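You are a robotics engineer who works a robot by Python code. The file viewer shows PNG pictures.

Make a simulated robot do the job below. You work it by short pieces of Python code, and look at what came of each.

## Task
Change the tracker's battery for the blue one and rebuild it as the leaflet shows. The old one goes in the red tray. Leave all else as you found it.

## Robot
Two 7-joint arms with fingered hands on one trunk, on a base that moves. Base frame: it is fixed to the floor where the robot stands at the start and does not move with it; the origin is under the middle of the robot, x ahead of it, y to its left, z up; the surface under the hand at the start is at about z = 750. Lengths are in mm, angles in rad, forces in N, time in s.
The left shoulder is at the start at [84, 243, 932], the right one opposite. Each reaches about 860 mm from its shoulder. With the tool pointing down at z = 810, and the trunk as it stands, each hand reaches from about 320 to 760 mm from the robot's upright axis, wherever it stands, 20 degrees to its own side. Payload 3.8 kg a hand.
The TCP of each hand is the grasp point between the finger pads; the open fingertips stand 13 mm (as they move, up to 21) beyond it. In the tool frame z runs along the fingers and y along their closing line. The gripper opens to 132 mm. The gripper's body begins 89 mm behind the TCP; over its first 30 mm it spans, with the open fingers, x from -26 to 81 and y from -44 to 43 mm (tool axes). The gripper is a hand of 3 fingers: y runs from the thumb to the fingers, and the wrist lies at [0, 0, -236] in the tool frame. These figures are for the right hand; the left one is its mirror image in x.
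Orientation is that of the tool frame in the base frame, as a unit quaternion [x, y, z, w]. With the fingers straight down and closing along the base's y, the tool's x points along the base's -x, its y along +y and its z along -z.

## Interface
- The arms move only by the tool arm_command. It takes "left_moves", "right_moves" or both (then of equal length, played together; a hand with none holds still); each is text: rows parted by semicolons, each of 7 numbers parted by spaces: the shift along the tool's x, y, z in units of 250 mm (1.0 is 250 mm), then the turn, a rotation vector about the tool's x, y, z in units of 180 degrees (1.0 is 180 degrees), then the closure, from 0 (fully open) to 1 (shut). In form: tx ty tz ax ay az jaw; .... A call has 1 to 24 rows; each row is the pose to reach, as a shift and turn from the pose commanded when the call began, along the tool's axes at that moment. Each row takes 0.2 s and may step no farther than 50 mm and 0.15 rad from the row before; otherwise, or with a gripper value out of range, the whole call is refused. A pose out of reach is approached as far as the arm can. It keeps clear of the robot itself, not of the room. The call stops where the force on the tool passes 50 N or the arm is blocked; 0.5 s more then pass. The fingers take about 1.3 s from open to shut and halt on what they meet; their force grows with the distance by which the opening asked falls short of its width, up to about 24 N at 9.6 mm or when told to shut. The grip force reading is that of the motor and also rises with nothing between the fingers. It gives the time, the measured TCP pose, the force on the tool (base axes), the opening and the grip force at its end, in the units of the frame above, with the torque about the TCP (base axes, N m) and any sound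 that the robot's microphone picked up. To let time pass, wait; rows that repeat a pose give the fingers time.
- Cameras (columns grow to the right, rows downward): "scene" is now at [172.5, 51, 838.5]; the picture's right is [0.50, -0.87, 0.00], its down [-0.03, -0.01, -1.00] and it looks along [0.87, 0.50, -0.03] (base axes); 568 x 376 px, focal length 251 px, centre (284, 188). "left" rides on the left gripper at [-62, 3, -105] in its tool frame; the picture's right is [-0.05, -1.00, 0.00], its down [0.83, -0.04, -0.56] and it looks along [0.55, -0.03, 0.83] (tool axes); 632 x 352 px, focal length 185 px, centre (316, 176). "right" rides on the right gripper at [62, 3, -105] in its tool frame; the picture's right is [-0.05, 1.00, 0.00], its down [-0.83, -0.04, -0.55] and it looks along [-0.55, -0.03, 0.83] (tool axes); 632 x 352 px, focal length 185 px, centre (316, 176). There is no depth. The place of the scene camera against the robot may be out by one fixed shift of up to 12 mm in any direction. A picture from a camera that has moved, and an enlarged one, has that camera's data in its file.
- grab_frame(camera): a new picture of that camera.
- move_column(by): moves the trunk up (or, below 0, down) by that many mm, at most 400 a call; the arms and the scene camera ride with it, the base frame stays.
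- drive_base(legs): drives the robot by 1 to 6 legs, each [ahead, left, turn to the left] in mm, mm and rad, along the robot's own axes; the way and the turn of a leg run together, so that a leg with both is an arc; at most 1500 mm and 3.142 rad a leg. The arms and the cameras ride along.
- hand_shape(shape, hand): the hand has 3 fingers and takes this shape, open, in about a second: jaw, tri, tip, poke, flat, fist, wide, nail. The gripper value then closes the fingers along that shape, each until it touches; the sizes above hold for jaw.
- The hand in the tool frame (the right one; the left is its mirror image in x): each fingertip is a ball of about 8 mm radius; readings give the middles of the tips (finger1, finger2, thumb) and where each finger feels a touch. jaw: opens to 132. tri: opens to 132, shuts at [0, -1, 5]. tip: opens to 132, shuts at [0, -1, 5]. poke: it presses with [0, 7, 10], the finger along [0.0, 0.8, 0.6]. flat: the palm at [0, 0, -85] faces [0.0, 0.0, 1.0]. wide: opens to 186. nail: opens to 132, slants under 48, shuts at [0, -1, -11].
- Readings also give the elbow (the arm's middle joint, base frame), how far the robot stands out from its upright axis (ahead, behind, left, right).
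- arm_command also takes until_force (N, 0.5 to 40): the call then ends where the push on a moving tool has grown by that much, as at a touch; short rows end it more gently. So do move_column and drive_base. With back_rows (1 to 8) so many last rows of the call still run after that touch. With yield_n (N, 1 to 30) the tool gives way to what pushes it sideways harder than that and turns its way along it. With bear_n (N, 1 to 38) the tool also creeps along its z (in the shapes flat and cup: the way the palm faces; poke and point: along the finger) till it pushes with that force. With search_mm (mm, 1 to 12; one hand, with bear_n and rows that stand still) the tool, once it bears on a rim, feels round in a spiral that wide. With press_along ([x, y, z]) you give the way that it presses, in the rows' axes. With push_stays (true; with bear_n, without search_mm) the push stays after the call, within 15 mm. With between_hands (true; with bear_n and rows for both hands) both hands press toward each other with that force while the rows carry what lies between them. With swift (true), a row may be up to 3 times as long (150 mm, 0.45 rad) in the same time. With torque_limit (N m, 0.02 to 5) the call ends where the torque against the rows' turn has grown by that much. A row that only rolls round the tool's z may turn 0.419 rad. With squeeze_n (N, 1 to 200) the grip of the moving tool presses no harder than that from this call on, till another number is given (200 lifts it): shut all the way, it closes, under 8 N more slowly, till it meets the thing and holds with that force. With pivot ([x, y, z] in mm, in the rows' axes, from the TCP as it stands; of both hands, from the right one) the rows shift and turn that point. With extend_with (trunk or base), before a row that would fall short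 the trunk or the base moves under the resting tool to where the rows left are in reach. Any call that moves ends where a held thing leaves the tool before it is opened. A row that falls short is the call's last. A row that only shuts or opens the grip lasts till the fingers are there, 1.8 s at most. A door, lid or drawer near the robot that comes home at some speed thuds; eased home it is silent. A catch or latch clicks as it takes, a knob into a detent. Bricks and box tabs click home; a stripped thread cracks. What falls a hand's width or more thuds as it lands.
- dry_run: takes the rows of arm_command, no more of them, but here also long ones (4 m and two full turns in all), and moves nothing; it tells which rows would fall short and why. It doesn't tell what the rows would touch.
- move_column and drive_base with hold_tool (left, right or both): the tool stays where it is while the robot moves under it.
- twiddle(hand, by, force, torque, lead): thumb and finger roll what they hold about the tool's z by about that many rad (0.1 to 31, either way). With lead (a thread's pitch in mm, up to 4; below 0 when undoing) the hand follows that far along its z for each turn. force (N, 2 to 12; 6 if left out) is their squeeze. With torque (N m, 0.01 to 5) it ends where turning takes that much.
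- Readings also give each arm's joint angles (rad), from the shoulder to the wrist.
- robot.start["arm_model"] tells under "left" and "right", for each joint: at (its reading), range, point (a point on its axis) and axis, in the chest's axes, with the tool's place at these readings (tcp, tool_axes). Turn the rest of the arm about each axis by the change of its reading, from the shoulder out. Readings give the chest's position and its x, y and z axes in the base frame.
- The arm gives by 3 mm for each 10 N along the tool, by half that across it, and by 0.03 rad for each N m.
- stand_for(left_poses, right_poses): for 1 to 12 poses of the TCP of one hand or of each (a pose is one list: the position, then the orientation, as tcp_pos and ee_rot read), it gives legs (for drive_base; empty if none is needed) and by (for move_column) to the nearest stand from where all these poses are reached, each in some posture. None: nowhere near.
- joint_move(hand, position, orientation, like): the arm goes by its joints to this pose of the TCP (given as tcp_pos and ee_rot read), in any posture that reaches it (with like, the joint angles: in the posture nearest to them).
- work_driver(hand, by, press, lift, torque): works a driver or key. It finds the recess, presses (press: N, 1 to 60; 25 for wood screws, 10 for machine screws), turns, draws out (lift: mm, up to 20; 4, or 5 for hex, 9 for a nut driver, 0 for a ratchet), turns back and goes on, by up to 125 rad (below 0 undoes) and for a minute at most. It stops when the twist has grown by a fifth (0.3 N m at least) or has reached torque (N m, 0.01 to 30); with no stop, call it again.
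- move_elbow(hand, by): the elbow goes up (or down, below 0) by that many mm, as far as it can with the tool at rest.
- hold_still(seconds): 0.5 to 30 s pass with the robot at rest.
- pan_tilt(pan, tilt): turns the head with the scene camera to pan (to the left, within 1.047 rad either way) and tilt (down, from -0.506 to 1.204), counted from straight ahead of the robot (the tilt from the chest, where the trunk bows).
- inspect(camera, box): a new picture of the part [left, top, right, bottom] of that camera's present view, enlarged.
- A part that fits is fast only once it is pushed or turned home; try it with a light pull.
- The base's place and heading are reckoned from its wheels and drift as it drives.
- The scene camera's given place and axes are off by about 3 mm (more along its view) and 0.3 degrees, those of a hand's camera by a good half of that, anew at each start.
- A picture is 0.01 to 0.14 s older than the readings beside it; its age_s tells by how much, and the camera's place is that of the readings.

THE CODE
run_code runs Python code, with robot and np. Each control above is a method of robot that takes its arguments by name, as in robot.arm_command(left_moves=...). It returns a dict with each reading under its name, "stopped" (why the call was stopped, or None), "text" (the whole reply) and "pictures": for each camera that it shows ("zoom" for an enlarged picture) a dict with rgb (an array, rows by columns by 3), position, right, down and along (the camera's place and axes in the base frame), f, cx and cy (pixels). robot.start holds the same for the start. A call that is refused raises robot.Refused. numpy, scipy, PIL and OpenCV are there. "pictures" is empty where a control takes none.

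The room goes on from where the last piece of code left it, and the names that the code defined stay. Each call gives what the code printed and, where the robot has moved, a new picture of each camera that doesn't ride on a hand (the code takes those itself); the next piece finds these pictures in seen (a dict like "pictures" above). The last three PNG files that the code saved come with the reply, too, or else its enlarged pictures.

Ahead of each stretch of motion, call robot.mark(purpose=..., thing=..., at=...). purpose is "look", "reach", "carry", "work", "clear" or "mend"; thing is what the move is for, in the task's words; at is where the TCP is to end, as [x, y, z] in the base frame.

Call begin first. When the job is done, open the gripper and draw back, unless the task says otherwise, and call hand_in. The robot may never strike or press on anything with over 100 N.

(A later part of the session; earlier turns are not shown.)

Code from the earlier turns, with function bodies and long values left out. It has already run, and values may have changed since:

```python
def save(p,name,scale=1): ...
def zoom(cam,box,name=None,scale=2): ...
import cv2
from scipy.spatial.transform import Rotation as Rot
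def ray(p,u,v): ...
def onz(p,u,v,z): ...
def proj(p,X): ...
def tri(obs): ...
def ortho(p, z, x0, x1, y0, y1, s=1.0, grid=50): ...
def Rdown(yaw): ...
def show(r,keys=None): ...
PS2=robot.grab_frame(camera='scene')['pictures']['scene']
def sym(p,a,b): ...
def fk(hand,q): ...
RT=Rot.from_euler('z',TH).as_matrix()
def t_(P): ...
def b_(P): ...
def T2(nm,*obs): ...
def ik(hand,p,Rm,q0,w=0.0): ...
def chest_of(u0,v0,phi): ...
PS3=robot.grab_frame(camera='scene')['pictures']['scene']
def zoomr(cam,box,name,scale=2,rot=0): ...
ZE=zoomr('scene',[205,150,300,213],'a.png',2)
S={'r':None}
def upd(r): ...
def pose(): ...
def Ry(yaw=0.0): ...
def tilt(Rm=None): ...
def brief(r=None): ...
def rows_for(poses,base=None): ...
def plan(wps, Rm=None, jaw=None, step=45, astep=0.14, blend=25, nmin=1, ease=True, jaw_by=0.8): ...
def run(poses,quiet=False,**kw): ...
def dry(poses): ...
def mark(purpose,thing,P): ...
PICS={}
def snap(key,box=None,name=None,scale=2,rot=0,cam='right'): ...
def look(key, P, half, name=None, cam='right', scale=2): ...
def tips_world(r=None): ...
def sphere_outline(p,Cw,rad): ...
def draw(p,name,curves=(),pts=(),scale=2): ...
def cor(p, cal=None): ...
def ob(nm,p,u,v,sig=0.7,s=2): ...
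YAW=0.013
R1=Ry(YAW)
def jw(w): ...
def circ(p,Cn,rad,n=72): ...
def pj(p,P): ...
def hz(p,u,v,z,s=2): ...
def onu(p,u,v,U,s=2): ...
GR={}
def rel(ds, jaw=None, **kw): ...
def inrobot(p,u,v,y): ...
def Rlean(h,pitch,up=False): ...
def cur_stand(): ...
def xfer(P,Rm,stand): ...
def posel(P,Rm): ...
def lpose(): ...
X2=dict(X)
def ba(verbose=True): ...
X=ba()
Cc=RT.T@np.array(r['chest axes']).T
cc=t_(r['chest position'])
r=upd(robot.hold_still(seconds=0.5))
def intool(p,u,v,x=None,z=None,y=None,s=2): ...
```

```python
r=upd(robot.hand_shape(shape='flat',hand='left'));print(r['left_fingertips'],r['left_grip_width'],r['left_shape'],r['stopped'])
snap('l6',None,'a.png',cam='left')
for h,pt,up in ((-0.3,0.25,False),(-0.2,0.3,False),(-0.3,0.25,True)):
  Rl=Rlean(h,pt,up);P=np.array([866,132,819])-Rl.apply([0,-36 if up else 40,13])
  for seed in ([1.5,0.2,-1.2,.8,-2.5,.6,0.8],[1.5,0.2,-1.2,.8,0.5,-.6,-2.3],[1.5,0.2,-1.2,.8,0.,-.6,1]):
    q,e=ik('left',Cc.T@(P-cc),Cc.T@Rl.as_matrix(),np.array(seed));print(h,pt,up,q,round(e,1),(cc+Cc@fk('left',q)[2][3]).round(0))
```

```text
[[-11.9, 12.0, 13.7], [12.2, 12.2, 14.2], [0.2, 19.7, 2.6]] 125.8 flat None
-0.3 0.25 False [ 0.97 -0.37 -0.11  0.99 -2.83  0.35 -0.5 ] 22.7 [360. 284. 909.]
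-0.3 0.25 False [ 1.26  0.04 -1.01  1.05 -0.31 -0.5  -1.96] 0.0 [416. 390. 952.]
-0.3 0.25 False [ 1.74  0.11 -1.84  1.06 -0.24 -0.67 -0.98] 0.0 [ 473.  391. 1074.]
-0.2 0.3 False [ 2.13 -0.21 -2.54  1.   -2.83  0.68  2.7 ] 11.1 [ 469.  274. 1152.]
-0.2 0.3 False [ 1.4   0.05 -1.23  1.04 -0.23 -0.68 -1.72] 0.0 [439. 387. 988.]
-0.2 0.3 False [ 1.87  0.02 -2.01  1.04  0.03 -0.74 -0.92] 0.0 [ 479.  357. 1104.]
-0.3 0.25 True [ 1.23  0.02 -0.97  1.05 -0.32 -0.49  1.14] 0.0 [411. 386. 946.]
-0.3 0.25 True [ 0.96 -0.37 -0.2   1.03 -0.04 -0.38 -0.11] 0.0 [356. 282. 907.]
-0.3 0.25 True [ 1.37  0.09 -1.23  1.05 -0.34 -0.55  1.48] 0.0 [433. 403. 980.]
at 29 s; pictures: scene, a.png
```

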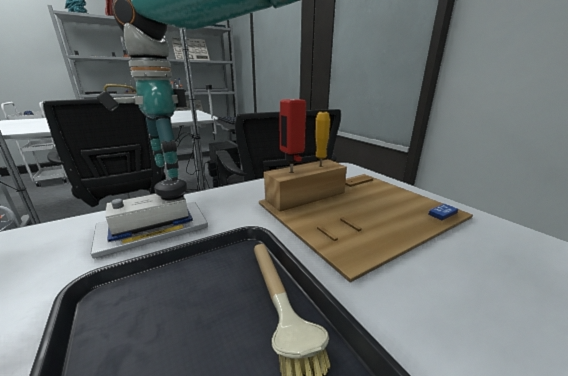

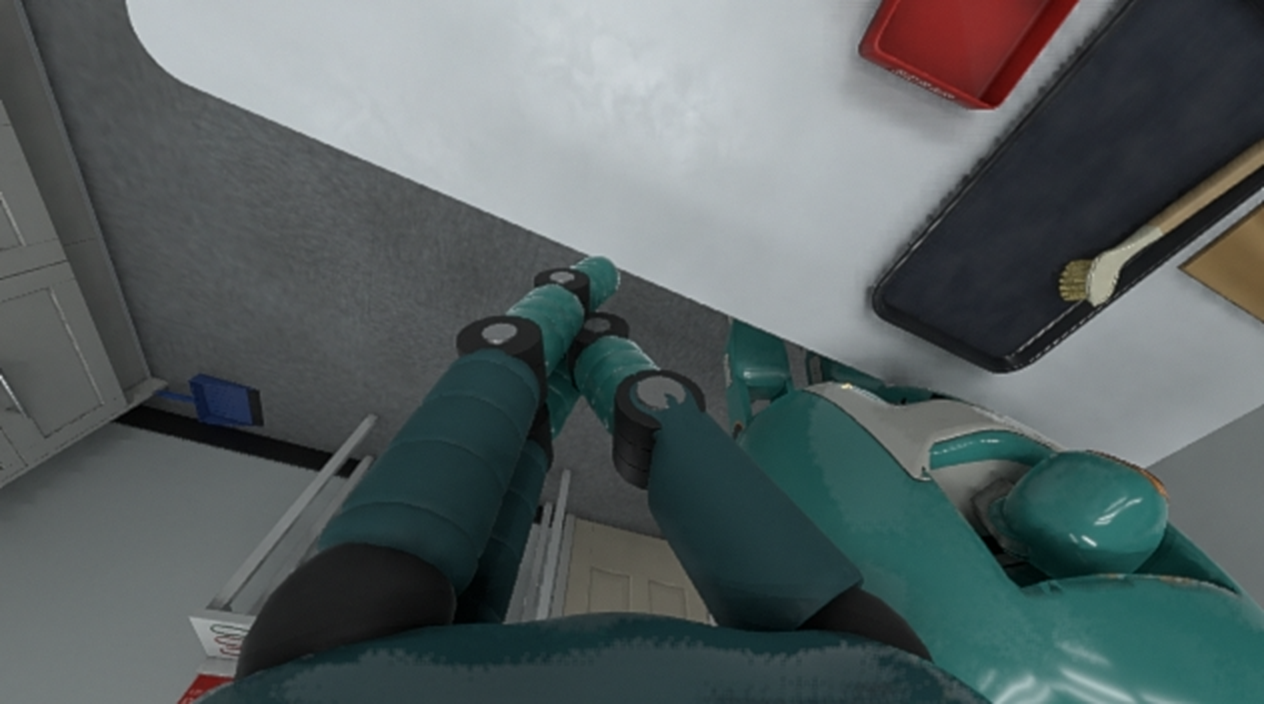

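```python
RL=Rlean(-0.3,0.5,True)
tipL=np.array([0,12.1,14.0])
PLc=np.array([860,131,811+8])-RL.apply(tipL)   # TCP when the tips rest on the cover
Ppre=PLc+[-100,31,60]
q,e=ik('left',Cc.T@(PLc-cc),Cc.T@RL.as_matrix(),np.array([1.45,0.1,-1.3,1,-.3,-.5,1.4]));print(q,e,(cc+Cc@fk('left',q)[2][3]))
q,e=ik('left',Cc.T@(Ppre-cc),Cc.T@RL.as_matrix(),q);print(q,e,(cc+Cc@fk('left',q)[2][3]),Ppre)
qa=np.array(S['r']['left_joint angles'])
for t in np.linspace(0,1,9):
    p_,R_,pts=fk('left',qa+(q-qa)*t);print((cc+Cc@p_).round(0),(cc+Cc@pts[5]).round(0),(cc+Cc@pts[3]).round(0))
```

```text
[ 1.48  0.13 -1.38  1.08  0.15 -0.63  1.28] 1.1856840961033833e-05 [ 448.6   408.41 1009.88]
[ 1.44  0.42 -1.36  1.75  0.14 -1.    1.31] 1.1905939864739033e-05 [ 426.93  501.65 1021.23] [742.72 167.35 875.09]
[ 372.  594. 1113.] [ 372.  594. 1349.] [  86.  654. 1287.]
[ 442.  550. 1091.] [ 374.  648. 1295.] [  85.  679. 1225.]
[ 518.  513. 1102.] [ 396.  672. 1227.] [ 105.  694. 1162.]
[ 593.  489. 1120.] [ 436.  661. 1158.] [ 144.  696. 1104.]
[ 667.  465. 1118.] [ 486.  615. 1098.] [ 197.  684. 1058.]
[ 734.  418. 1084.] [ 532.  537. 1054.] [ 260.  657. 1026.]
[ 777.  340. 1024.] [ 562.  438. 1025.] [ 323.  617. 1010.]
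[780. 245. 950.] [ 567.  330. 1005.] [ 381.  564. 1010.]
[743. 167. 875.] [545. 229. 988.] [ 427.  502. 1021.]
at 29 s; pictures: none, as the robot has not moved
```

```python
Xl=T2('leaf top',(PS3,288,194,2.3),(PS2,265,154,2.3))
for Pp,hh in (([640,215,900],-0.3),([620,200,900],-0.35),([660,170,900],-0.4)):
    Rp=Rlean(hh,0.6,True)
    q,e=ik('left',Cc.T@(np.array(Pp)-cc),Cc.T@Rp.as_matrix(),np.array([1.4,0.5,-1.3,2,.1,-1.1,1.3]));print(q,e)
    for t in np.linspace(0,1,9):
        p_,R_,pts=fk('left',qa+(q-qa)*t);print('  ',(cc+Cc@p_).round(0),(cc+Cc@pts[5]).round(0),(cc+Cc@pts[3]).round(0))
```

```text
leaf top [ 867.65  366.9  1010.1 ] [0.21, 0.21]
[ 1.39  0.64 -1.32  2.21  0.26 -1.26  1.29] 4.164719928237218e-06
   [ 372.  594. 1113.] [ 372.  594. 1349.] [  86.  654. 1287.]
   [ 437.  532. 1088.] [ 373.  629. 1294.] [  84.  676. 1233.]
   [ 503.  476. 1105.] [ 389.  638. 1233.] [  99.  691. 1179.]
   [ 564.  441. 1135.] [ 416.  620. 1175.] [ 131.  697. 1128.]
   [ 622.  418. 1147.] [ 447.  576. 1126.] [ 175.  692. 1085.]
   [ 673.  387. 1123.] [ 474.  510. 1089.] [ 228.  676. 1053.]
   [ 702.  332. 1063.] [ 487.  430. 1065.] [ 285.  649. 1033.]
   [691. 264. 982.] [ 480.  348. 1048.] [ 341.  612. 1027.]
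   [640. 215. 900.] [ 454.  273. 1034.] [ 392.  565. 1032.]
[ 1.39  0.63 -1.33  2.25  0.24 -1.27  1.28] 4.4222312503848006e-06
   [ 372.  594. 1113.] [ 372.  594. 1349.] [  86.  654. 1287.]
   [ 436.  530. 1086.] [ 373.  628. 1292.] [  84.  676. 1233.]
   [ 501.  472. 1102.] [ 389.  635. 1230.] [ 100.  691. 1178.]
   [ 561.  433. 1131.] [ 415.  615. 1172.] [ 131.  697. 1126.]
   [ 617.  407. 1143.] [ 445.  568. 1123.] [ 176.  692. 1083.]
   [ 665.  372. 1120.] [ 469.  500. 1087.] [ 229.  675. 1050.]
   [ 690.  315. 1061.] [ 478.  421. 1063.] [ 286.  648. 1031.]
   [675. 247. 981.] [ 467.  339. 1047.] [ 342.  610. 1024.]
   [620. 200. 900.] [ 437.  267. 1034.] [ 392.  563. 1029.]
[ 1.45  0.55 -1.33  2.08  0.31 -1.15  1.23] 4.0399714574146976e-06
   [ 372.  594. 1113.] [ 372.  594. 1349.] [  86.  654. 1287.]
   [ 438.  534. 1091.] [ 373.  634. 1295.] [  84.  677. 1230.]
   [ 506.  481. 1110.] [ 391.  647. 1233.] [ 102.  692. 1172.]
   [ 571.  447. 1141.] [ 424.  629. 1174.] [ 138.  697. 1119.]
   [ 634.  422. 1152.] [ 462.  582. 1124.] [ 187.  689. 1075.]
   [ 690.  381. 1127.] [ 496.  510. 1088.] [ 246.  669. 1045.]
   [ 722.  312. 1067.] [ 513.  422. 1065.] [ 307.  636. 1029.]
   [713. 230. 985.] [ 509.  330. 1049.] [ 365.  592. 1027.]
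   [660. 170. 900.] [ 480.  246. 1034.] [ 414.  538. 1037.]
at 29 s; pictures: none, as the robot has not moved
```

```python
Pp=np.array([690,185,895]);Rp=Rlean(-0.35,0.56,True)
q,e=ik('left',Cc.T@(Pp-cc),Cc.T@Rp.as_matrix(),np.array([1.45,0.5,-1.33,2,.2,-1.1,1.3]));print(q,e)
pl_=posel(Pp,Rp)
r=upd(robot.joint_move(hand='left',position=pl_[:3],orientation=pl_[3:],like=[float(x) for x in q]))
def lbrief():
    r=S['r'];p,Rm=lpose();print('t',r['t'],'L',p,'tips',[(p+Rm.apply(x)).round(1).tolist() for x in r['left_fingertips']],'F',t_(r['left_wrist_force']).round(1),'q',r['left_joint angles'],'touch',r.get('left_touch'),'stop',r['stopped'],'chest',r['chest position'],'head',r['head pan, tilt'])
lbrief();brief()
print(robot.dry_run(left_moves=rows_for([(PLc+[-40,12,22],RL,0),(PLc+[0,0,12],RL,0),(PLc,RL,0)],lpose()))['text'])
snap('l7',None,'a.png',cam='left')
```

```text
[ 1.45  0.56 -1.35  2.    0.25 -1.09  1.27] 1.2856949409047986e-06
t 33.7 L [688.83 184.38 894.7 ] tips [[704.1, 165.6, 900.1], [712.7, 188.9, 899.3], [700.3, 180.1, 911.9]] F [ 0.3  0.5 -1.1] q [1.4, 0.543, -1.29, 2.004, 0.246, -1.114, 1.211] touch None stop None chest [142.4, 200.0, 1143.0] head [-0.899, 0.401]
t 33.7 P [869.57  74.24 872.4 ] rot [2. 4. 2.] F [ 0.3  1.6 -0.1] T [ 0.01  0.01 -0.03] w 75.4 gf 0.1 stop None
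    right_fingertips: [[11.5, 45.0, 5.5], [-12.3, 46.0, 4.3], [0.4, -46.7, 4.0]]
    right_joint angles: [1.717, 1.011, -1.487, 1.108, 1.735, -1.381, 0.824]
every row is in reach
left fingertips at the last pose, as now bent (base frame): [[762.0, 415.0, 821.0], [760.0, 439.0, 821.0], [753.0, 427.0, 832.0]]
at 34 s; pictures: scene, a.png
```

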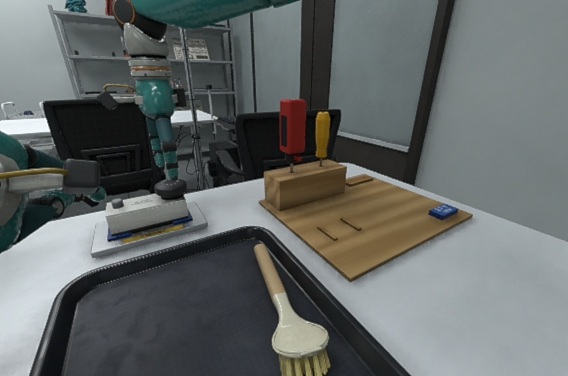

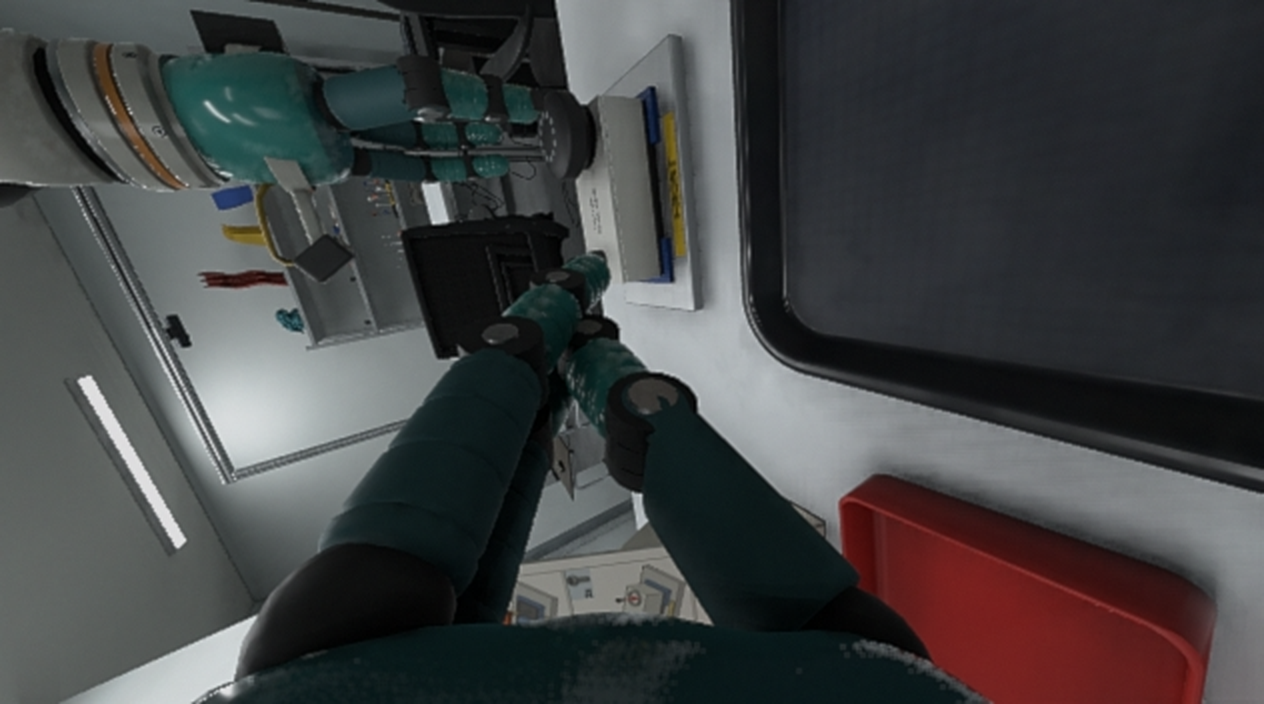

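```python
def planL(wps,Rm,**kw):
    global pose
    keep=pose;pose=lpose;j=S['jaw'];S['jaw']=0.0
    try: return plan(wps,Rm,0.0,**kw)
    finally: pose=keep;S['jaw']=j
def run2(pl,pr,**kw):
    assert len(pl)==len(pr)<=24,(len(pl),len(pr))
    r=robot.arm_command(left_moves=rows_for(pl,lpose()),right_moves=rows_for(pr),**kw);S['jaw']=pr[-1][2];upd(r);lbrief();brief();return r
def runL(pl,**kw):
    r=upd(robot.arm_command(left_moves=rows_for(pl,lpose()),**kw));lbrief();return r
robot.mark(purpose='reach',thing='tracker cover (left) and round puck (right)',at=[float(x) for x in b_([871.3,79,833])])
pl=planL([PLc+[-30,9,22],PLc+[0,0,8]],RL,step=35,nmin=7)
pr=plan([[871.3,78.8,860],[871.3,78.8,833.5]],R1,jw(74),nmin=len(pl))
print(robot.dry_run(left_moves=rows_for(pl,lpose()),right_moves=rows_for(pr))['text'])
run2(pl,pr)
snap('l8',[200,20,420,200],'a.png',cam='left');snap('h3',[200,0,480,200],'b.png')
```

```text
every row is in reach
left fingertips at the last pose, as now bent (base frame): [[762.0, 415.0, 829.0], [760.0, 439.0, 829.0], [753.0, 427.0, 840.0]]
right fingertips at the last pose, as now bent (base frame): [[826.0, 409.0, 829.0], [835.0, 387.0, 829.0], [744.0, 364.0, 830.0]]
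t 35.6 L [843.84 138.58 822.7 ] tips [[859.2, 121.1, 827.3], [867.2, 144.2, 828.3], [856.0, 134.6, 840.3]] F [ 0.7 -0.1  0.5] q [1.449, 0.134, -1.295, 1.108, 0.188, -0.651, 1.15] touch None stop None chest [142.5, 200.0, 1143.1] head [-0.899, 0.401]
t 35.6 P [871.48  80.15 833.9 ] rot [-5. -3. 12.] F [0.  0.4 0.6] T [-0.    0.02 -0.01] w 75.4 gf 0.0 stop None
    right_fingertips: [[11.5, 45.0, 5.5], [-12.4, 44.4, 4.7], [0.4, -46.7, 4.0]]
    right_joint angles: [1.658, 0.955, -1.487, 1.059, 1.702, -1.323, 0.81]
    left joints allow a turn about the tool's z of: [5.76, -2.443]
    right joints allow a turn about the tool's z of: [2.269, -3.665]
at 36 s; pictures: scene, a.png, b.png
```

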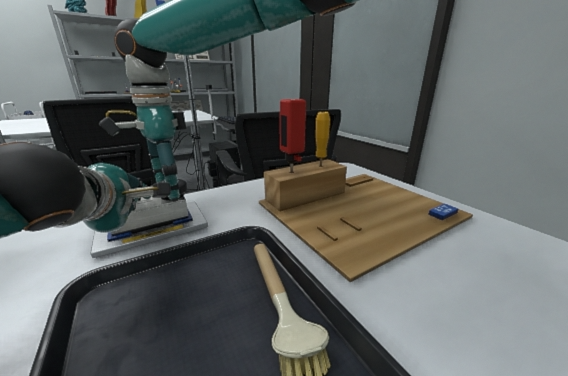

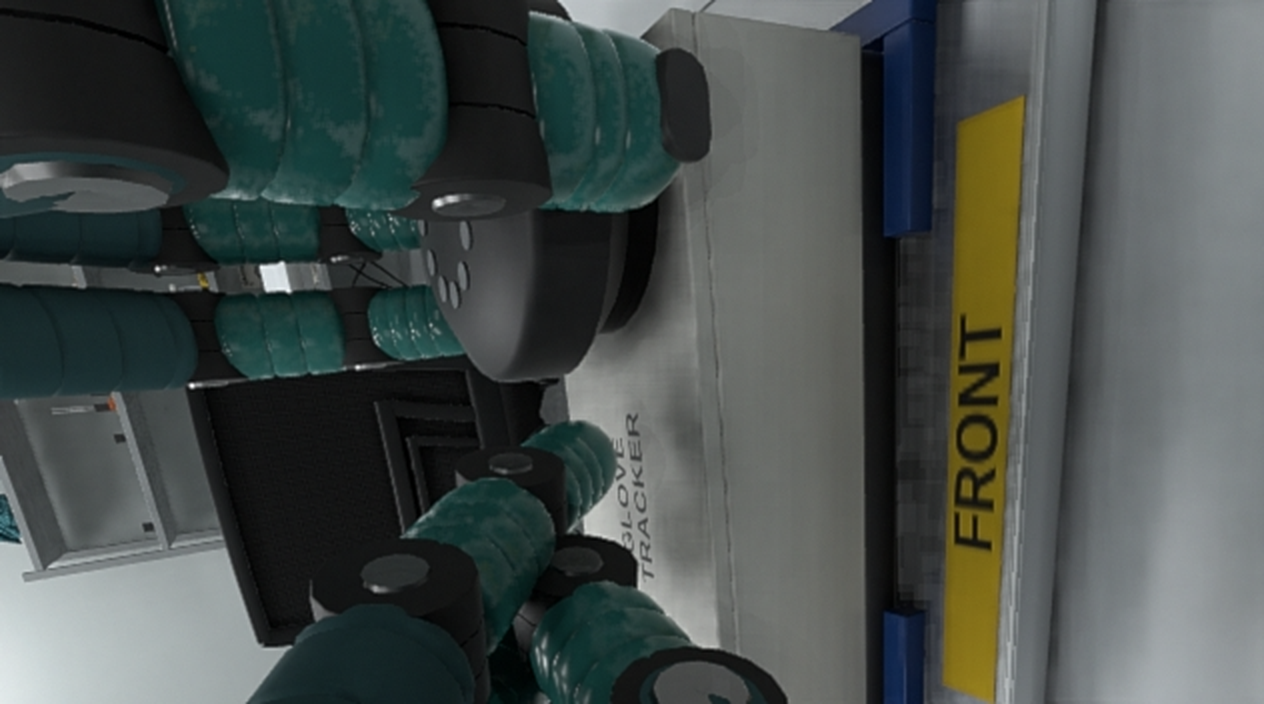

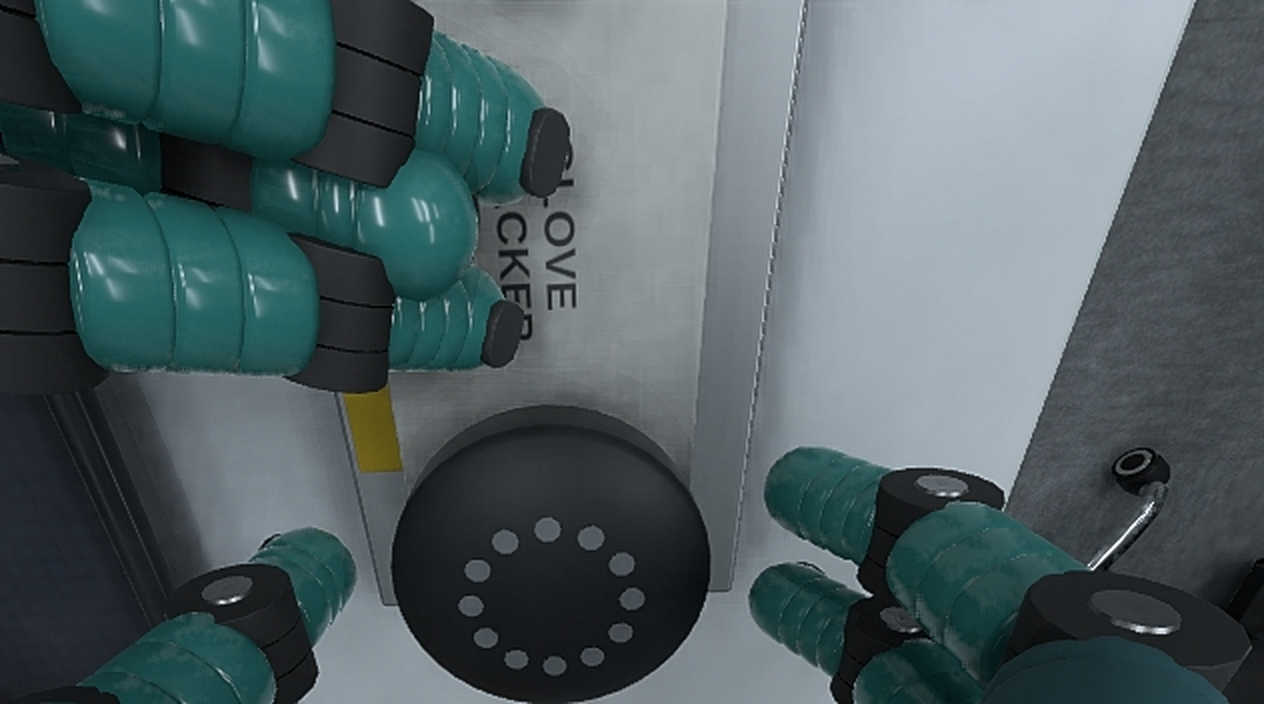

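```python
p0,Rl0=lpose()
robot.mark(purpose='work',thing='tracker cover, held down',at=[float(x) for x in b_(p0+[0,0,-10])])
pa=[float(x) for x in Rl0.inv().apply([0,0,-1])]
r=runL([(p0+[-1,-0.5,-3],Rl0,0),(p0+[-1,-0.5,-6],Rl0,0)]+[(p0+[-1,-0.5,-6],Rl0,0)]*4,bear_n=12,press_along=pa,push_stays=True)
print([l for l in r['text'].split('\n') if not l.startswith(('left_','right_'))])
mark('reach','round puck',[871.3,79,833])
p0,Rm0=pose()
run([(p0+[0,-0.8,-0.5],Rm0,1.0)],squeeze_n=20);lbrief()
GR['puck']=pose()
snap('l9',[200,20,420,200],'a.png',cam='left')
```

```text
t 37.3 L [841.51 137.22 808.  ] tips [[857.6, 119.3, 815.7], [866.1, 141.5, 815.5], [852.7, 134.0, 827.5]] F [-1.   1.9 13. ] q [1.403, 0.112, -1.283, 1.072, 0.103, -0.613, 1.176] touch [[-9.2, 16.4, 10.8], [9.3, 15.2, 12.5], None] stop None chest [141.0, 199.3, 1141.5] head [-0.899, 0.401]
['t: 37.3', "left joints allow a turn about the tool's z of: [5.76, -2.443]", 'trunk travel left (down, up): [-438.0, 43.0]', 'robot x, y, heading: [130.8, 191.5, 0.731]', 'stands out: [690.0, 280.0, 313.0, 465.0]', 'chest position: [141.0, 199.3, 1141.5]', 'chest axes: [[0.7078, 0.6385, -0.3022], [-0.67, 0.7424, -0.0006], [0.224, 0.2029, 0.9532]]', 'head pan, tilt: [-0.899, 0.401]']
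t 38.8 P [870.82  78.69 833.6 ] rot [-4. -5. 12.] F [-0.8  0.5 -0.2] T [0.01 0.04 0.02] w 50.0 gf 19.8 stop None
    right_fingertips: [[11.6, 31.9, 4.4], [-12.3, 33.3, 4.8], [0.3, -33.4, 4.5]]
    right_touch: [[8.8, 26.0, 6.2], [-9.8, 27.6, 6.0], [-1.0, -28.1, 4.1]]
    right_joint angles: [1.656, 0.958, -1.487, 1.065, 1.702, -1.321, 0.812]
    right joints allow a turn about the tool's z of: [2.269, -3.665]
t 38.8 L [843.78 137.   812.7 ] tips [[858.6, 119.4, 817.3], [866.3, 141.8, 817.3], [855.1, 133.6, 830.1]] F [ 3.9  1.  15.1] q [1.41, 0.11, -1.281, 1.07, 0.11, -0.614, 1.171] touch [[-8.6, 12.1, 10.1], [9.4, 12.5, 10.2], None] stop None chest [142.7, 200.1, 1142.9] head [-0.899, 0.401]
at 39 s; pictures: scene, a.png
```

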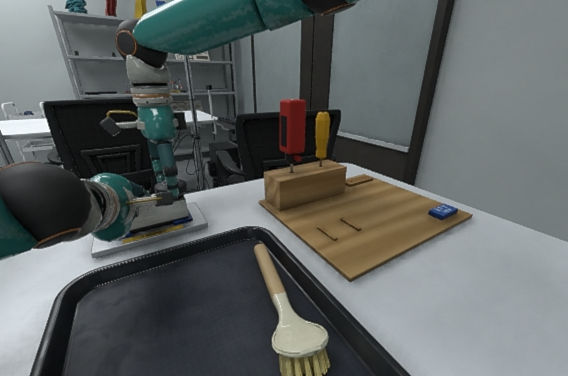

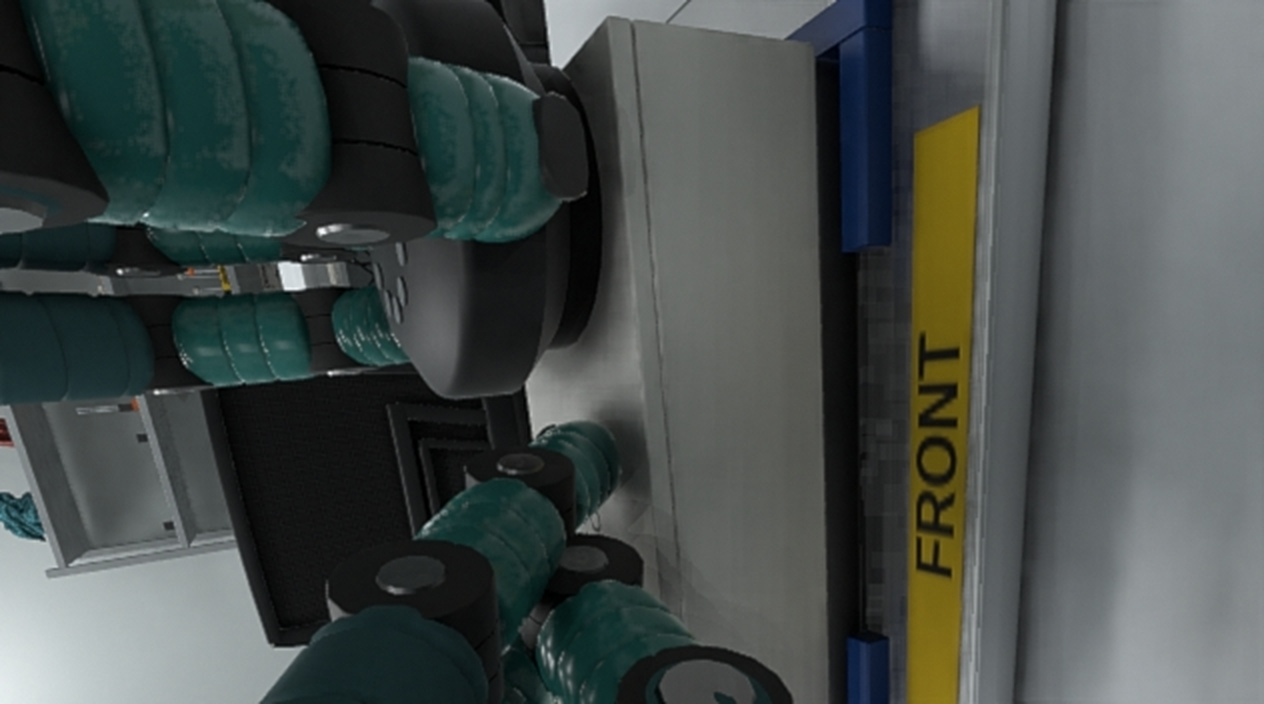

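```python
mark('work','round puck, pulled off its seat',GR['puck'][0]+[0,0,12])
rel([[0,0,2],[0,0,4],[0,0,6],[0,0,9],[0,0,12]],until_force=18);lbrief()
snap('l10',[200,20,420,200],'a.png',cam='left')
```

```text
t 40.3 P [872.16  78.83 846.5 ] rot [-3. -2. 10.] F [ 0.4  1.1 -0.2] T [ 0.01  0.04 -0.01] w 48.8 gf 20.1 stop None
    right_fingertips: [[12.0, 30.8, 5.2], [-12.6, 31.5, 4.5], [0.3, -33.4, 4.5]]
    right_touch: [[9.1, 26.7, 6.0], [-10.1, 27.4, 5.0], [-1.0, -27.8, 3.7]]
    right_joint angles: [1.672, 0.972, -1.48, 1.079, 1.703, -1.344, 0.817]
    right joints allow a turn about the tool's z of: [2.269, -3.665]
    heard: pop
t 40.3 L [844.09 136.13 813.9 ] tips [[856.8, 119.2, 816.4], [864.5, 142.1, 815.7], [855.6, 133.0, 830.2]] F [ 5.8  0.6 13.4] q [1.415, 0.112, -1.279, 1.072, 0.117, -0.616, 1.168] touch [[-8.9, 10.2, 9.9], [8.4, 9.4, 10.6], None] stop None chest [142.9, 200.0, 1142.9] head [-0.899, 0.401]
at 40 s; pictures: scene, a.png
```

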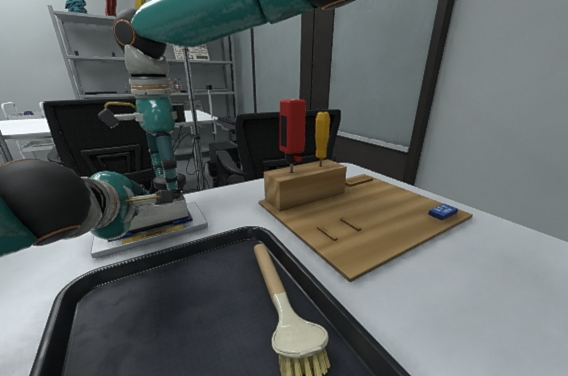

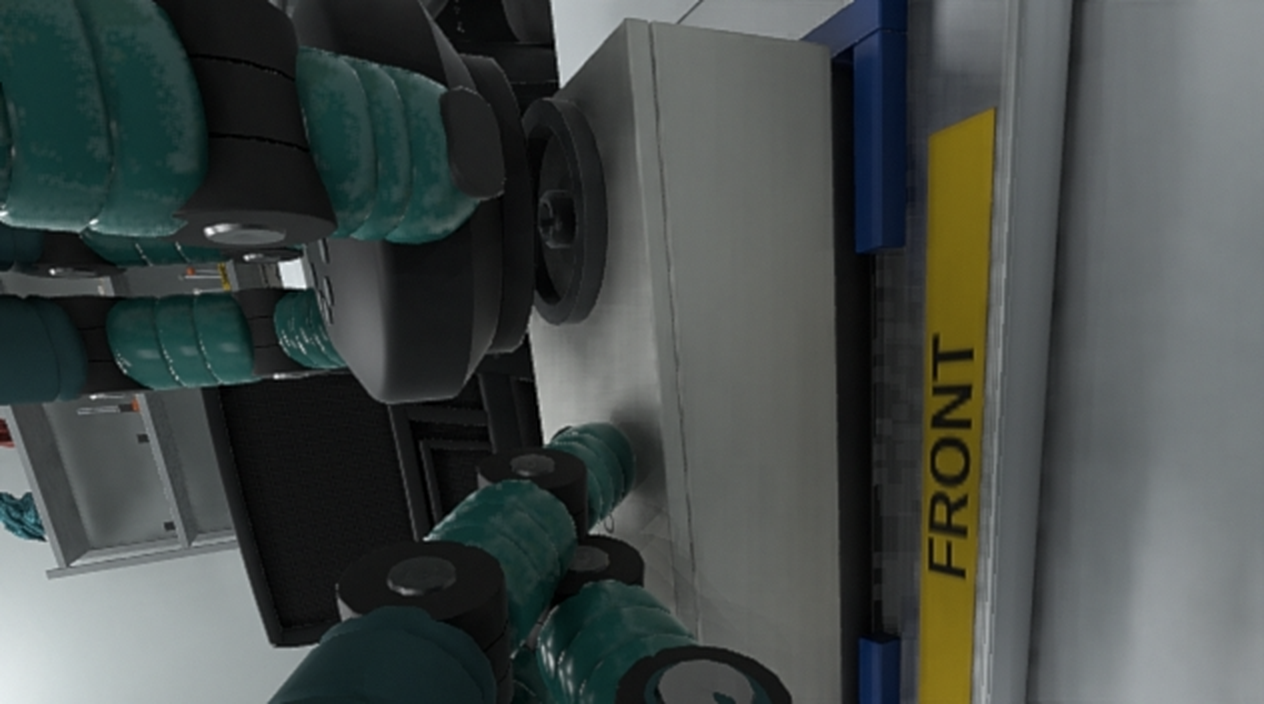

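```python
GR['puck_pic']=look('puckheld',pose()[0],38)
mark('carry','round puck',[912,-52,775])
run(plan([[873,76,862],[912,-52,845],[912,-52,782]],R1,1.0,blend=40))
rel([[0,0,-4],[0,0,-8],[0,0,-12]],until_force=3)
PK={'puck':pose()};lbrief()
```

```text
t 42.2 P [912.41 -51.81 782.5 ] rot [-2. -1. 13.] F [-0.2 -0.3 -0.3] T [-0.   -0.03 -0.01] w 48.8 gf 19.9 stop None
    right_fingertips: [[12.0, 30.8, 5.2], [-12.6, 31.5, 4.5], [-0.5, -32.6, 4.2]]
    right_touch: [[9.3, 27.0, 6.4], [-9.4, 27.3, 5.8], [-1.6, -27.8, 4.6]]
    right_joint angles: [1.485, 1.016, -1.429, 0.785, 1.744, -1.26, 0.429]
    right joints allow a turn about the tool's z of: [2.618, -3.316]
t 43.5 P [911.13 -52.08 773.9 ] rot [-2. -1. 12.] F [ 0.6 -0.  -0.7] T [-0.03 -0.01  0.  ] w 48.8 gf 20.0 stop stopped in row 3 (right hand): the force on the tool changed by as much as was asked; the commanded pose now lies on the row's line, as far along as the tool got
    right_fingertips: [[12.0, 30.8, 5.2], [-12.6, 31.5, 4.5], [-0.5, -32.6, 4.2]]
    right_touch: [[9.5, 27.0, 5.6], [-9.7, 27.4, 5.5], [-1.6, -28.0, 3.8]]
    right_joint angles: [1.471, 1.002, -1.426, 0.766, 1.74, -1.25, 0.421]
    right joints allow a turn about the tool's z of: [2.618, -3.316]
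    stopped in row 3 (right hand): the force on the tool changed by as much as was asked; the commanded pose now lies on the row's line, as far along as the tool got
t 43.5 L [845.   135.15 814.2 ] tips [[857.0, 118.7, 815.5], [864.4, 141.8, 816.2], [856.5, 132.0, 830.5]] F [ 4.5 -0.2 11.8] q [1.415, 0.108, -1.279, 1.073, 0.113, -0.628, 1.169] touch [[-8.9, 8.2, 10.1], [8.5, 8.5, 10.1], None] stop stopped in row 3 (right hand): the force on the tool changed by as much as was asked; the commanded pose now lies on the row's line, as far along as the tool got chest [142.7, 199.9, 1143.3] head [-0.899, 0.401]
at 44 s; pictures: scene, 223_zoom.png
```

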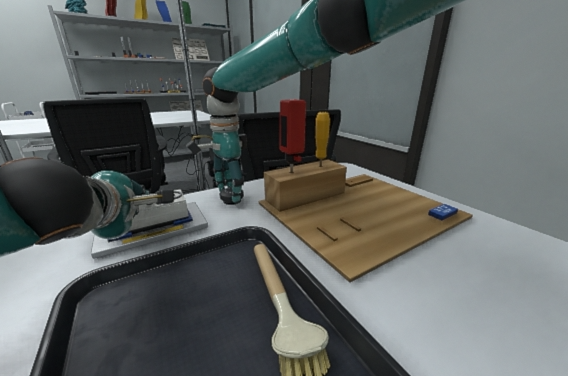

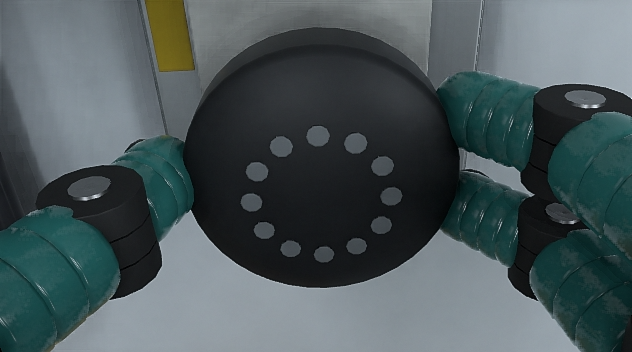

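```python
mark('clear','round puck',[911,-52,830])
p0,Rm0=pose()
run([(p0+[0,0,0.3],Rm0,jw(74))],quiet=True)
RC=Ry(YAW-0.35)
capP=np.array([869.8,171.3,0])-RC.apply([0,2.5,0]);capP[2]=0
mark('reach','small cap on the tracker',capP+[0,0,823.5])
pl=plan([[911,-52,850],[885,90,892],capP+[3,0,890],capP+[0,0,845]],RC,jw(40),blend=45)
dry(pl);run(pl);lbrief()
p=look('c1',[870,171.3,820],34);draw(p,'a.png',[circ(p,[870,171.3,810],9),circ(p,[870,171.3,821.3],9)],[pj(p,X['capTop'])])
snap('l11',[200,120,420,300],'b.png',cam='left')
```

```text
10 every row is in reach
right fingertips at the last pose, as now bent (base frame): [[796.0, 480.0, 839.0], [797.0, 456.0, 838.0], [705.0, 465.0, 840.0]]
t 47.5 P [866.94 170.9  840.5 ] rot [  -2.    3. -330.] F [ 0.4 -0.3  0. ] T [ 0.03 -0.01 -0.01] w 38.3 gf 0.0 stop None
    right_fingertips: [[12.3, 28.2, 6.0], [-12.7, 27.3, 5.5], [0.2, -29.5, 4.0]]
    right_joint angles: [1.707, 0.707, -1.431, 0.833, 1.667, -1.395, 1.187]
    right joints allow a turn about the tool's z of: [1.745, -4.189]
t 47.5 L [844.59 135.2  814.4 ] tips [[856.6, 118.8, 815.8], [864.0, 141.8, 816.5], [856.1, 132.0, 830.7]] F [ 3.   0.9 12.2] q [1.419, 0.112, -1.279, 1.08, 0.117, -0.634, 1.168] touch [[-8.7, 8.1, 9.7], [8.9, 9.4, 10.3], None] stop None chest [143.0, 200.2, 1142.4] head [-0.899, 0.401]
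at 48 s; pictures: scene, a.png, b.png
```

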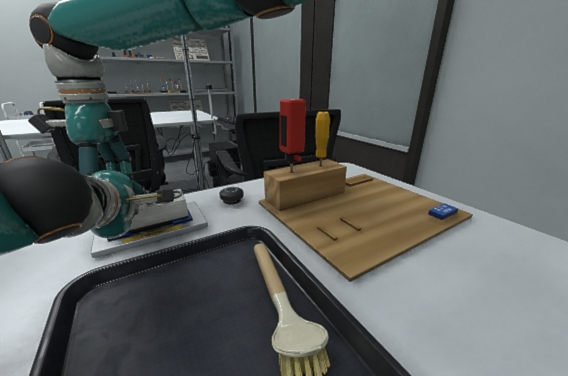

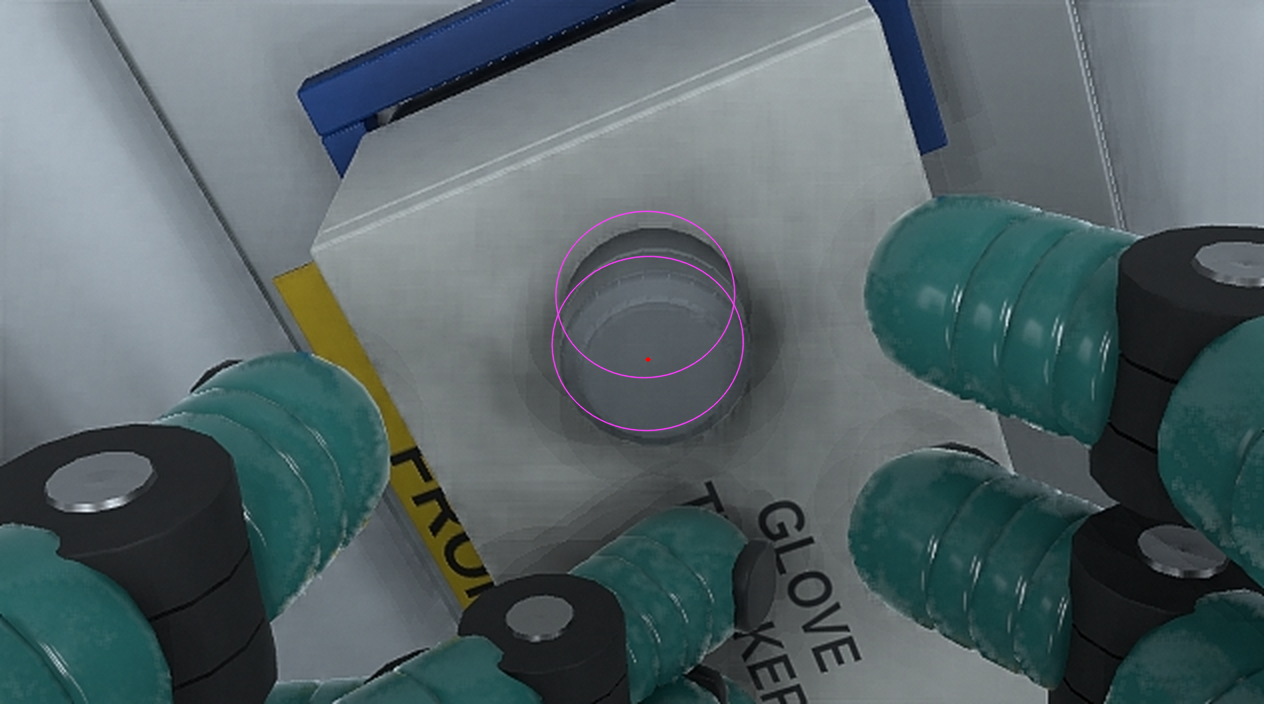

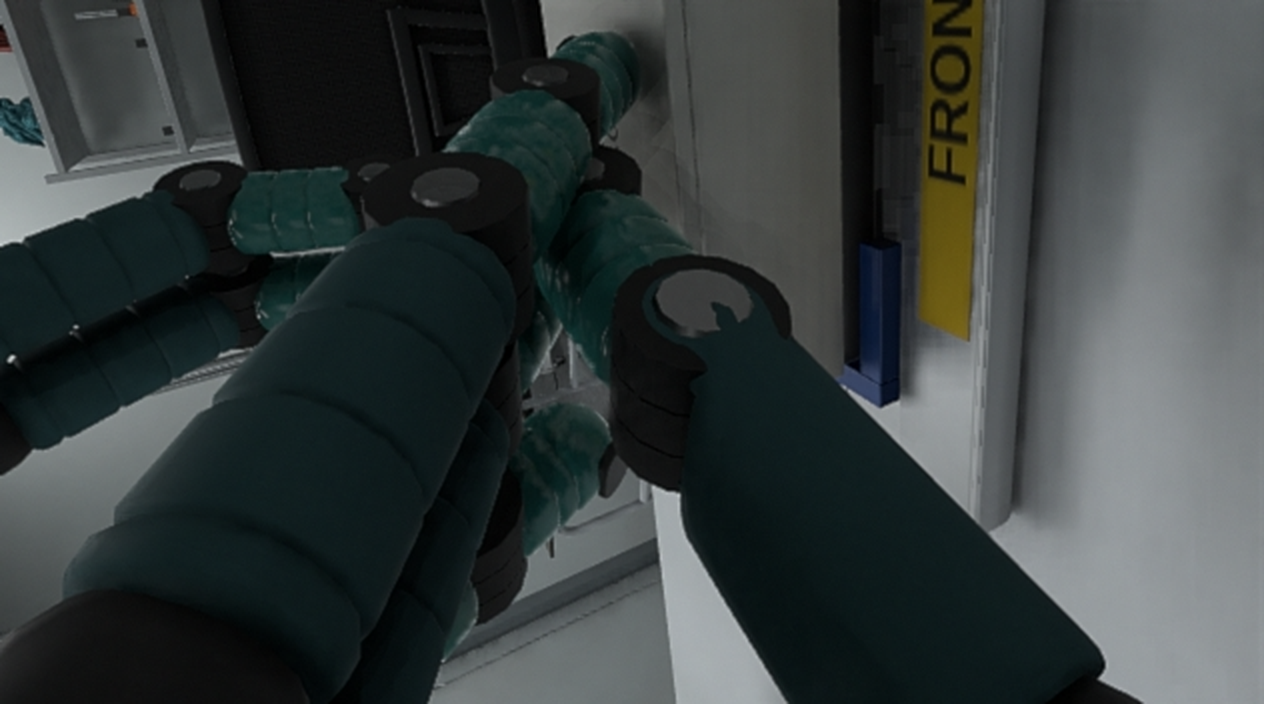

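```python
p0,Rm0=pose()
tg=np.array([867.6,171.0,823.0])
pl=[(p0+(tg-p0)*f,RC,jw(36)) for f in (0.35,0.65,0.85,1.0)]
run(pl,until_force=3)
p=look('c2',[870,171.3,820],34,'a.png')
```

```text
t 48.9 P [867.26 172.6  825.8 ] rot [   3.    2. -338.] F [ 0.1 -0.5  0.3] T [-0.01 -0.02  0.  ] w 35.4 gf 0.0 stop None
    right_fingertips: [[11.7, 26.1, 5.1], [-11.8, 26.4, 4.8], [-0.3, -26.5, 3.3]]
    right_joint angles: [1.682, 0.693, -1.429, 0.817, 1.656, -1.367, 1.185]
    right joints allow a turn about the tool's z of: [1.745, -4.189]
at 49 s; pictures: scene, a.png
```

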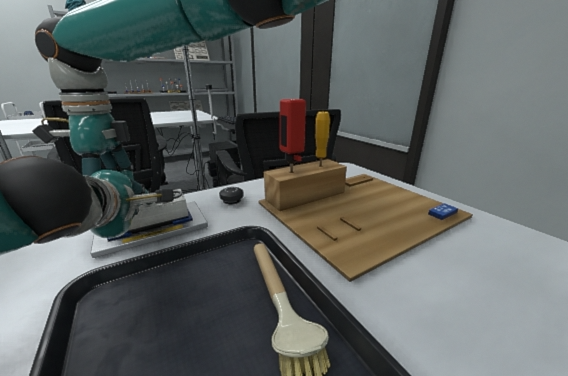

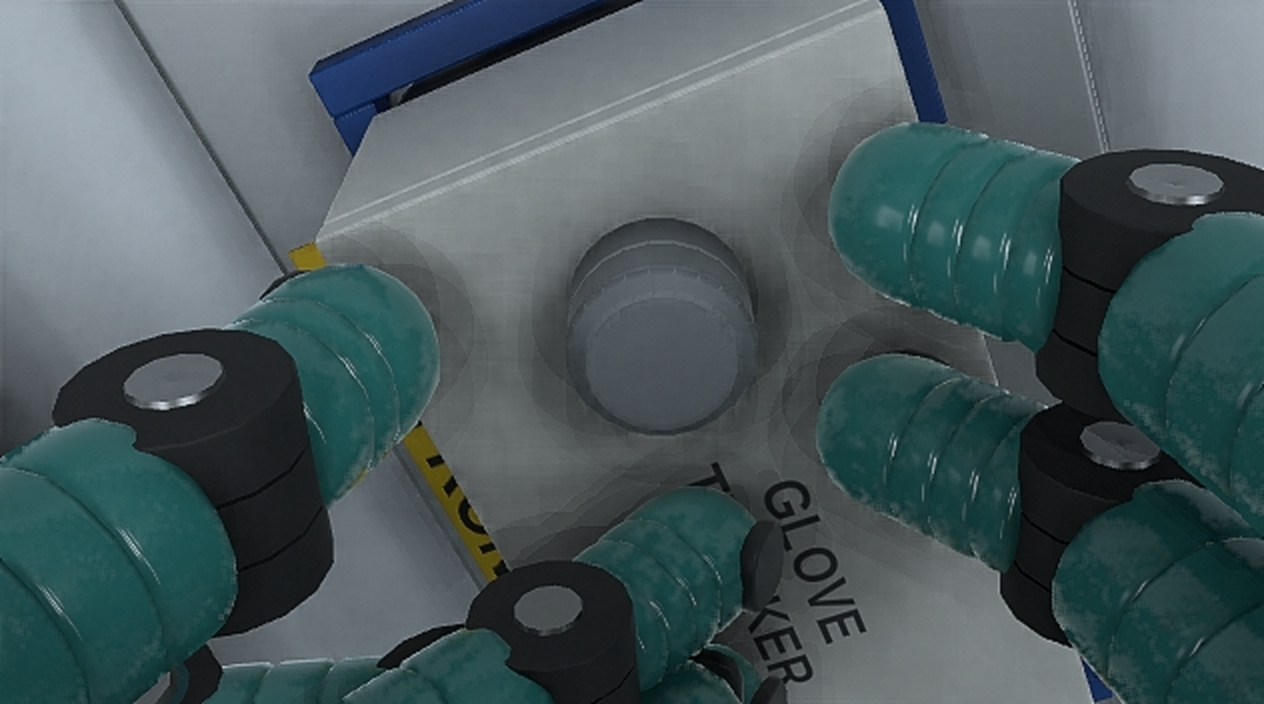

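```python
import time
def mount(p):
    Rm=Rot.from_quat(p['q']);M=np.array([p['right'],p['down'],p['along']]).T
    return Rm.inv().apply(np.array(p['position'])-p['tcp']),(Rm.inv()*Rot.from_matrix(M)).as_rotvec()*1000
for k,p in PICS.items():
    if p['cam']=='right': print(k,*mount(p))
print(robot.grab_frame(camera='right')['text'])
```

```text
h0 [  61.88    2.37 -106.03] [-453.34 -476.56 1571.29]
h0z [  61.88    2.37 -106.03] [-453.34 -476.56 1571.29]
h0a [  61.88    2.37 -106.03] [-453.34 -476.56 1571.29]
h0b [  61.88    2.37 -106.03] [-453.34 -476.56 1571.29]
h0c [  61.88    2.37 -106.03] [-453.34 -476.56 1571.29]
f0a [  61.88    2.37 -106.03] [-453.34 -476.56 1571.29]
f0b [  61.88    2.37 -106.03] [-453.34 -476.56 1571.29]
h1 [  60.66    2.13 -106.59] [-452.34 -471.9  1569.77]
h1b [  60.66    2.13 -106.59] [-452.34 -471.9  1569.77]
g1 [  60.64    2.3  -104.5 ] [-452.69 -474.33 1567.9 ]
h2 [  61.32    3.19 -105.98] [-454.8  -475.69 1571.45]
h2a [  61.32    3.19 -105.98] [-454.8  -475.69 1571.45]
h2c [  61.32    3.19 -105.98] [-454.8  -475.69 1571.45]
h3 [  59.87    4.63 -105.38] [-450.69 -476.78 1569.16]
puckheld [  60.61    1.88 -106.1 ] [-455.25 -476.97 1570.7 ]
c1 [  61.62    3.22 -106.18] [-451.76 -478.18 1573.8 ]
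c2 [  61.02    4.18 -105.24] [-452.47 -473.54 1572.33]
taken
at 49 s; pictures: none, as the robot has not moved
```

```python
for k in ('f0s','h1s','g1s','g2s','g3s'):
    p=PICS[k];print(k,p['position'],np.array(p['along'])*1000,np.array(p['right'])*1000,pj(p,X2['capTop'])*2)
print(ZE['position'],np.array(ZE['along'])*1000,pj(ZE,X2['capTop'])*2)
for i in range(3):
    f=robot.grab_frame(camera='right')['pictures']['right'];print(f['position'],f['along']*1000,f['age_s'])
print(PICS['c2']['position'])
# cap centre from c1,c2: cover corner and cap top
for k,(u,v),(u2,v2) in (('c1',(311,251),(656,374)),('c2',(315,243),(662,364))):
    print(k,hz(PICS[k],u,v,809.7),hz(PICS[k],u2,v2,823.5))
```

```text
f0s [ 235.3  220.6 1015.8] [ 895.   215.3 -390.6] [ 233.9 -972.3    0. ] [389.55 673.33]
h1s [ 235.1  220.5 1013.3] [ 895.   215.4 -390.6] [ 234.  -972.2    0.1] [329.24 363.03]
g1s [ 235.1  220.4 1013.3] [ 895.   215.4 -390.6] [ 234.  -972.2    0. ] [328.87 363.12]
g2s [ 235.3  220.6 1013.3] [ 894.9  215.3 -390.8] [ 234.  -972.2    0.1] [329.24 362.65]
g3s [ 235.2  220.4 1013.3] [ 895.   215.4 -390.6] [ 233.9 -972.3    0. ] [328.27 363.02]
[ 235.2  220.6 1015.2] [ 895.   215.5 -390.6] [330.62 252.67]
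[753.5 528.6 931.2] [ -17.1 -551.3 -834.1] 0.044
[753.5 528.6 931.2] [ -17.1 -551.3 -834.1] 0.044
[753.5 528.6 931.2] [ -17.1 -551.3 -834.1] 0.044
[753.5 528.6 931.2]
c1 [840.97 188.06 809.7 ] [870.07 169.39 823.5 ]
c2 [841.77 188.47 809.7 ] [871.21 170.12 823.5 ]
at 49 s; pictures: none, as the robot has not moved
```

```python
r=upd(robot.hold_still(seconds=0.5));brief()
p=snap('c3');print(mount(p),p['position'])
print(robot.dry_run(right_moves='0 0 0 0 0 0 %.4f'%S['jaw'])['text'],tips_world())
```

```text
t 49.4 P [867.17 172.63 825.8 ] rot [   3.    2. -338.] F [ 0.3 -0.   0.4] T [ 0.04 -0.    0.02] w 35.4 gf 0.1 stop None
    right_mean force: [0.33, -0.01, 0.31]
    right_fingertips: [[11.7, 26.1, 5.1], [-11.8, 26.4, 4.8], [-0.3, -26.5, 3.3]]
    right_joint angles: [1.682, 0.693, -1.429, 0.817, 1.656, -1.367, 1.187]
(array([  61.02,    4.18, -105.24]), array([-452.5, -473.4, 1572.3])) [753.4 528.6 931.2]
every row is in reach
right fingertips at the last pose, as now bent (base frame): [[778.0, 479.0, 822.0], [778.0, 455.0, 822.0], [725.0, 466.0, 823.0]] [[776.11 480.1  820.66]
 [776.95 456.61 820.89]
 [723.8  466.91 822.57]]
at 49 s; pictures: scene
```

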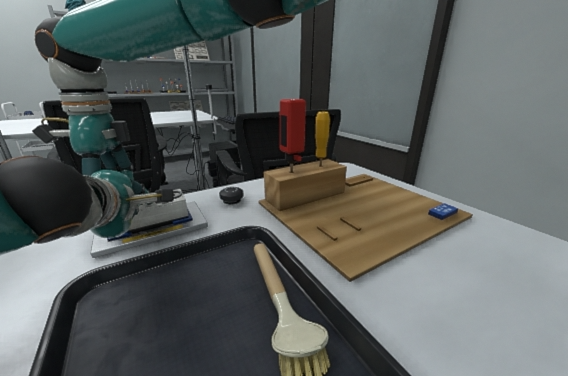

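```python
def corner(p,uv,kind='yellow',win=5):
    im=p['rgb'].astype('f4')
    g={'yellow':(im[...,0]+im[...,1])/2-im[...,2],'blue':im[...,2]-im[...,0],'gray':im.mean(2)}[kind]
    c=np.array([[uv]],'f4')-0.5
    cv2.cornerSubPix(np.ascontiguousarray(g),c,(win,win),(-1,-1),(3,40,0.01));return c[0,0]+0.5
for k,guess in (('h0z',(451,522)),('h0b',(273,228)),('h1',(299,196)),('h1b',(427,657)),('g1',(314,154)),('h2a',(342,308)),('h3',(360,472)),('puckheld',(320,144))):
    p=PICS[k];c=corner(p,np.array(guess)/2);P=hz(p,*c,763.5,1)
    mt=mount(p)[0]-[61.1,3.0,-105.7]
    print(k,c*2,P,'reading-based',P-t_(Rot.from_quat(p['q']).apply(mt)))
```

```text
h0z [451.94 522.28] [820.67  74.   763.5 ] reading-based [821.3   73.22 763.17]
h0b [273.64 227.97] [820.62  73.96 763.5 ] reading-based [821.25  73.18 763.17]
h1 [299.33 195.84] [820.9   73.75 763.5 ] reading-based [821.77  74.2  762.62]
h1b [427.43 656.11] [820.95  73.79 763.5 ] reading-based [821.82  74.25 762.62]
g1 [314.94 153.68] [820.22  73.7  763.5 ] reading-based [820.91  74.17 764.7 ]
h2a [343.24 307.92] [819.06  73.46 763.5 ] reading-based [818.87  73.24 763.22]
h3 [360.87 472.19] [819.63  72.34 763.5 ] reading-based [817.98  73.56 763.81]
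puckheld [319.39 143.23] [818.52  72.42 763.5 ] reading-based [819.64  72.92 763.1 ]
at 49 s; pictures: none, as the robot has not moved
```

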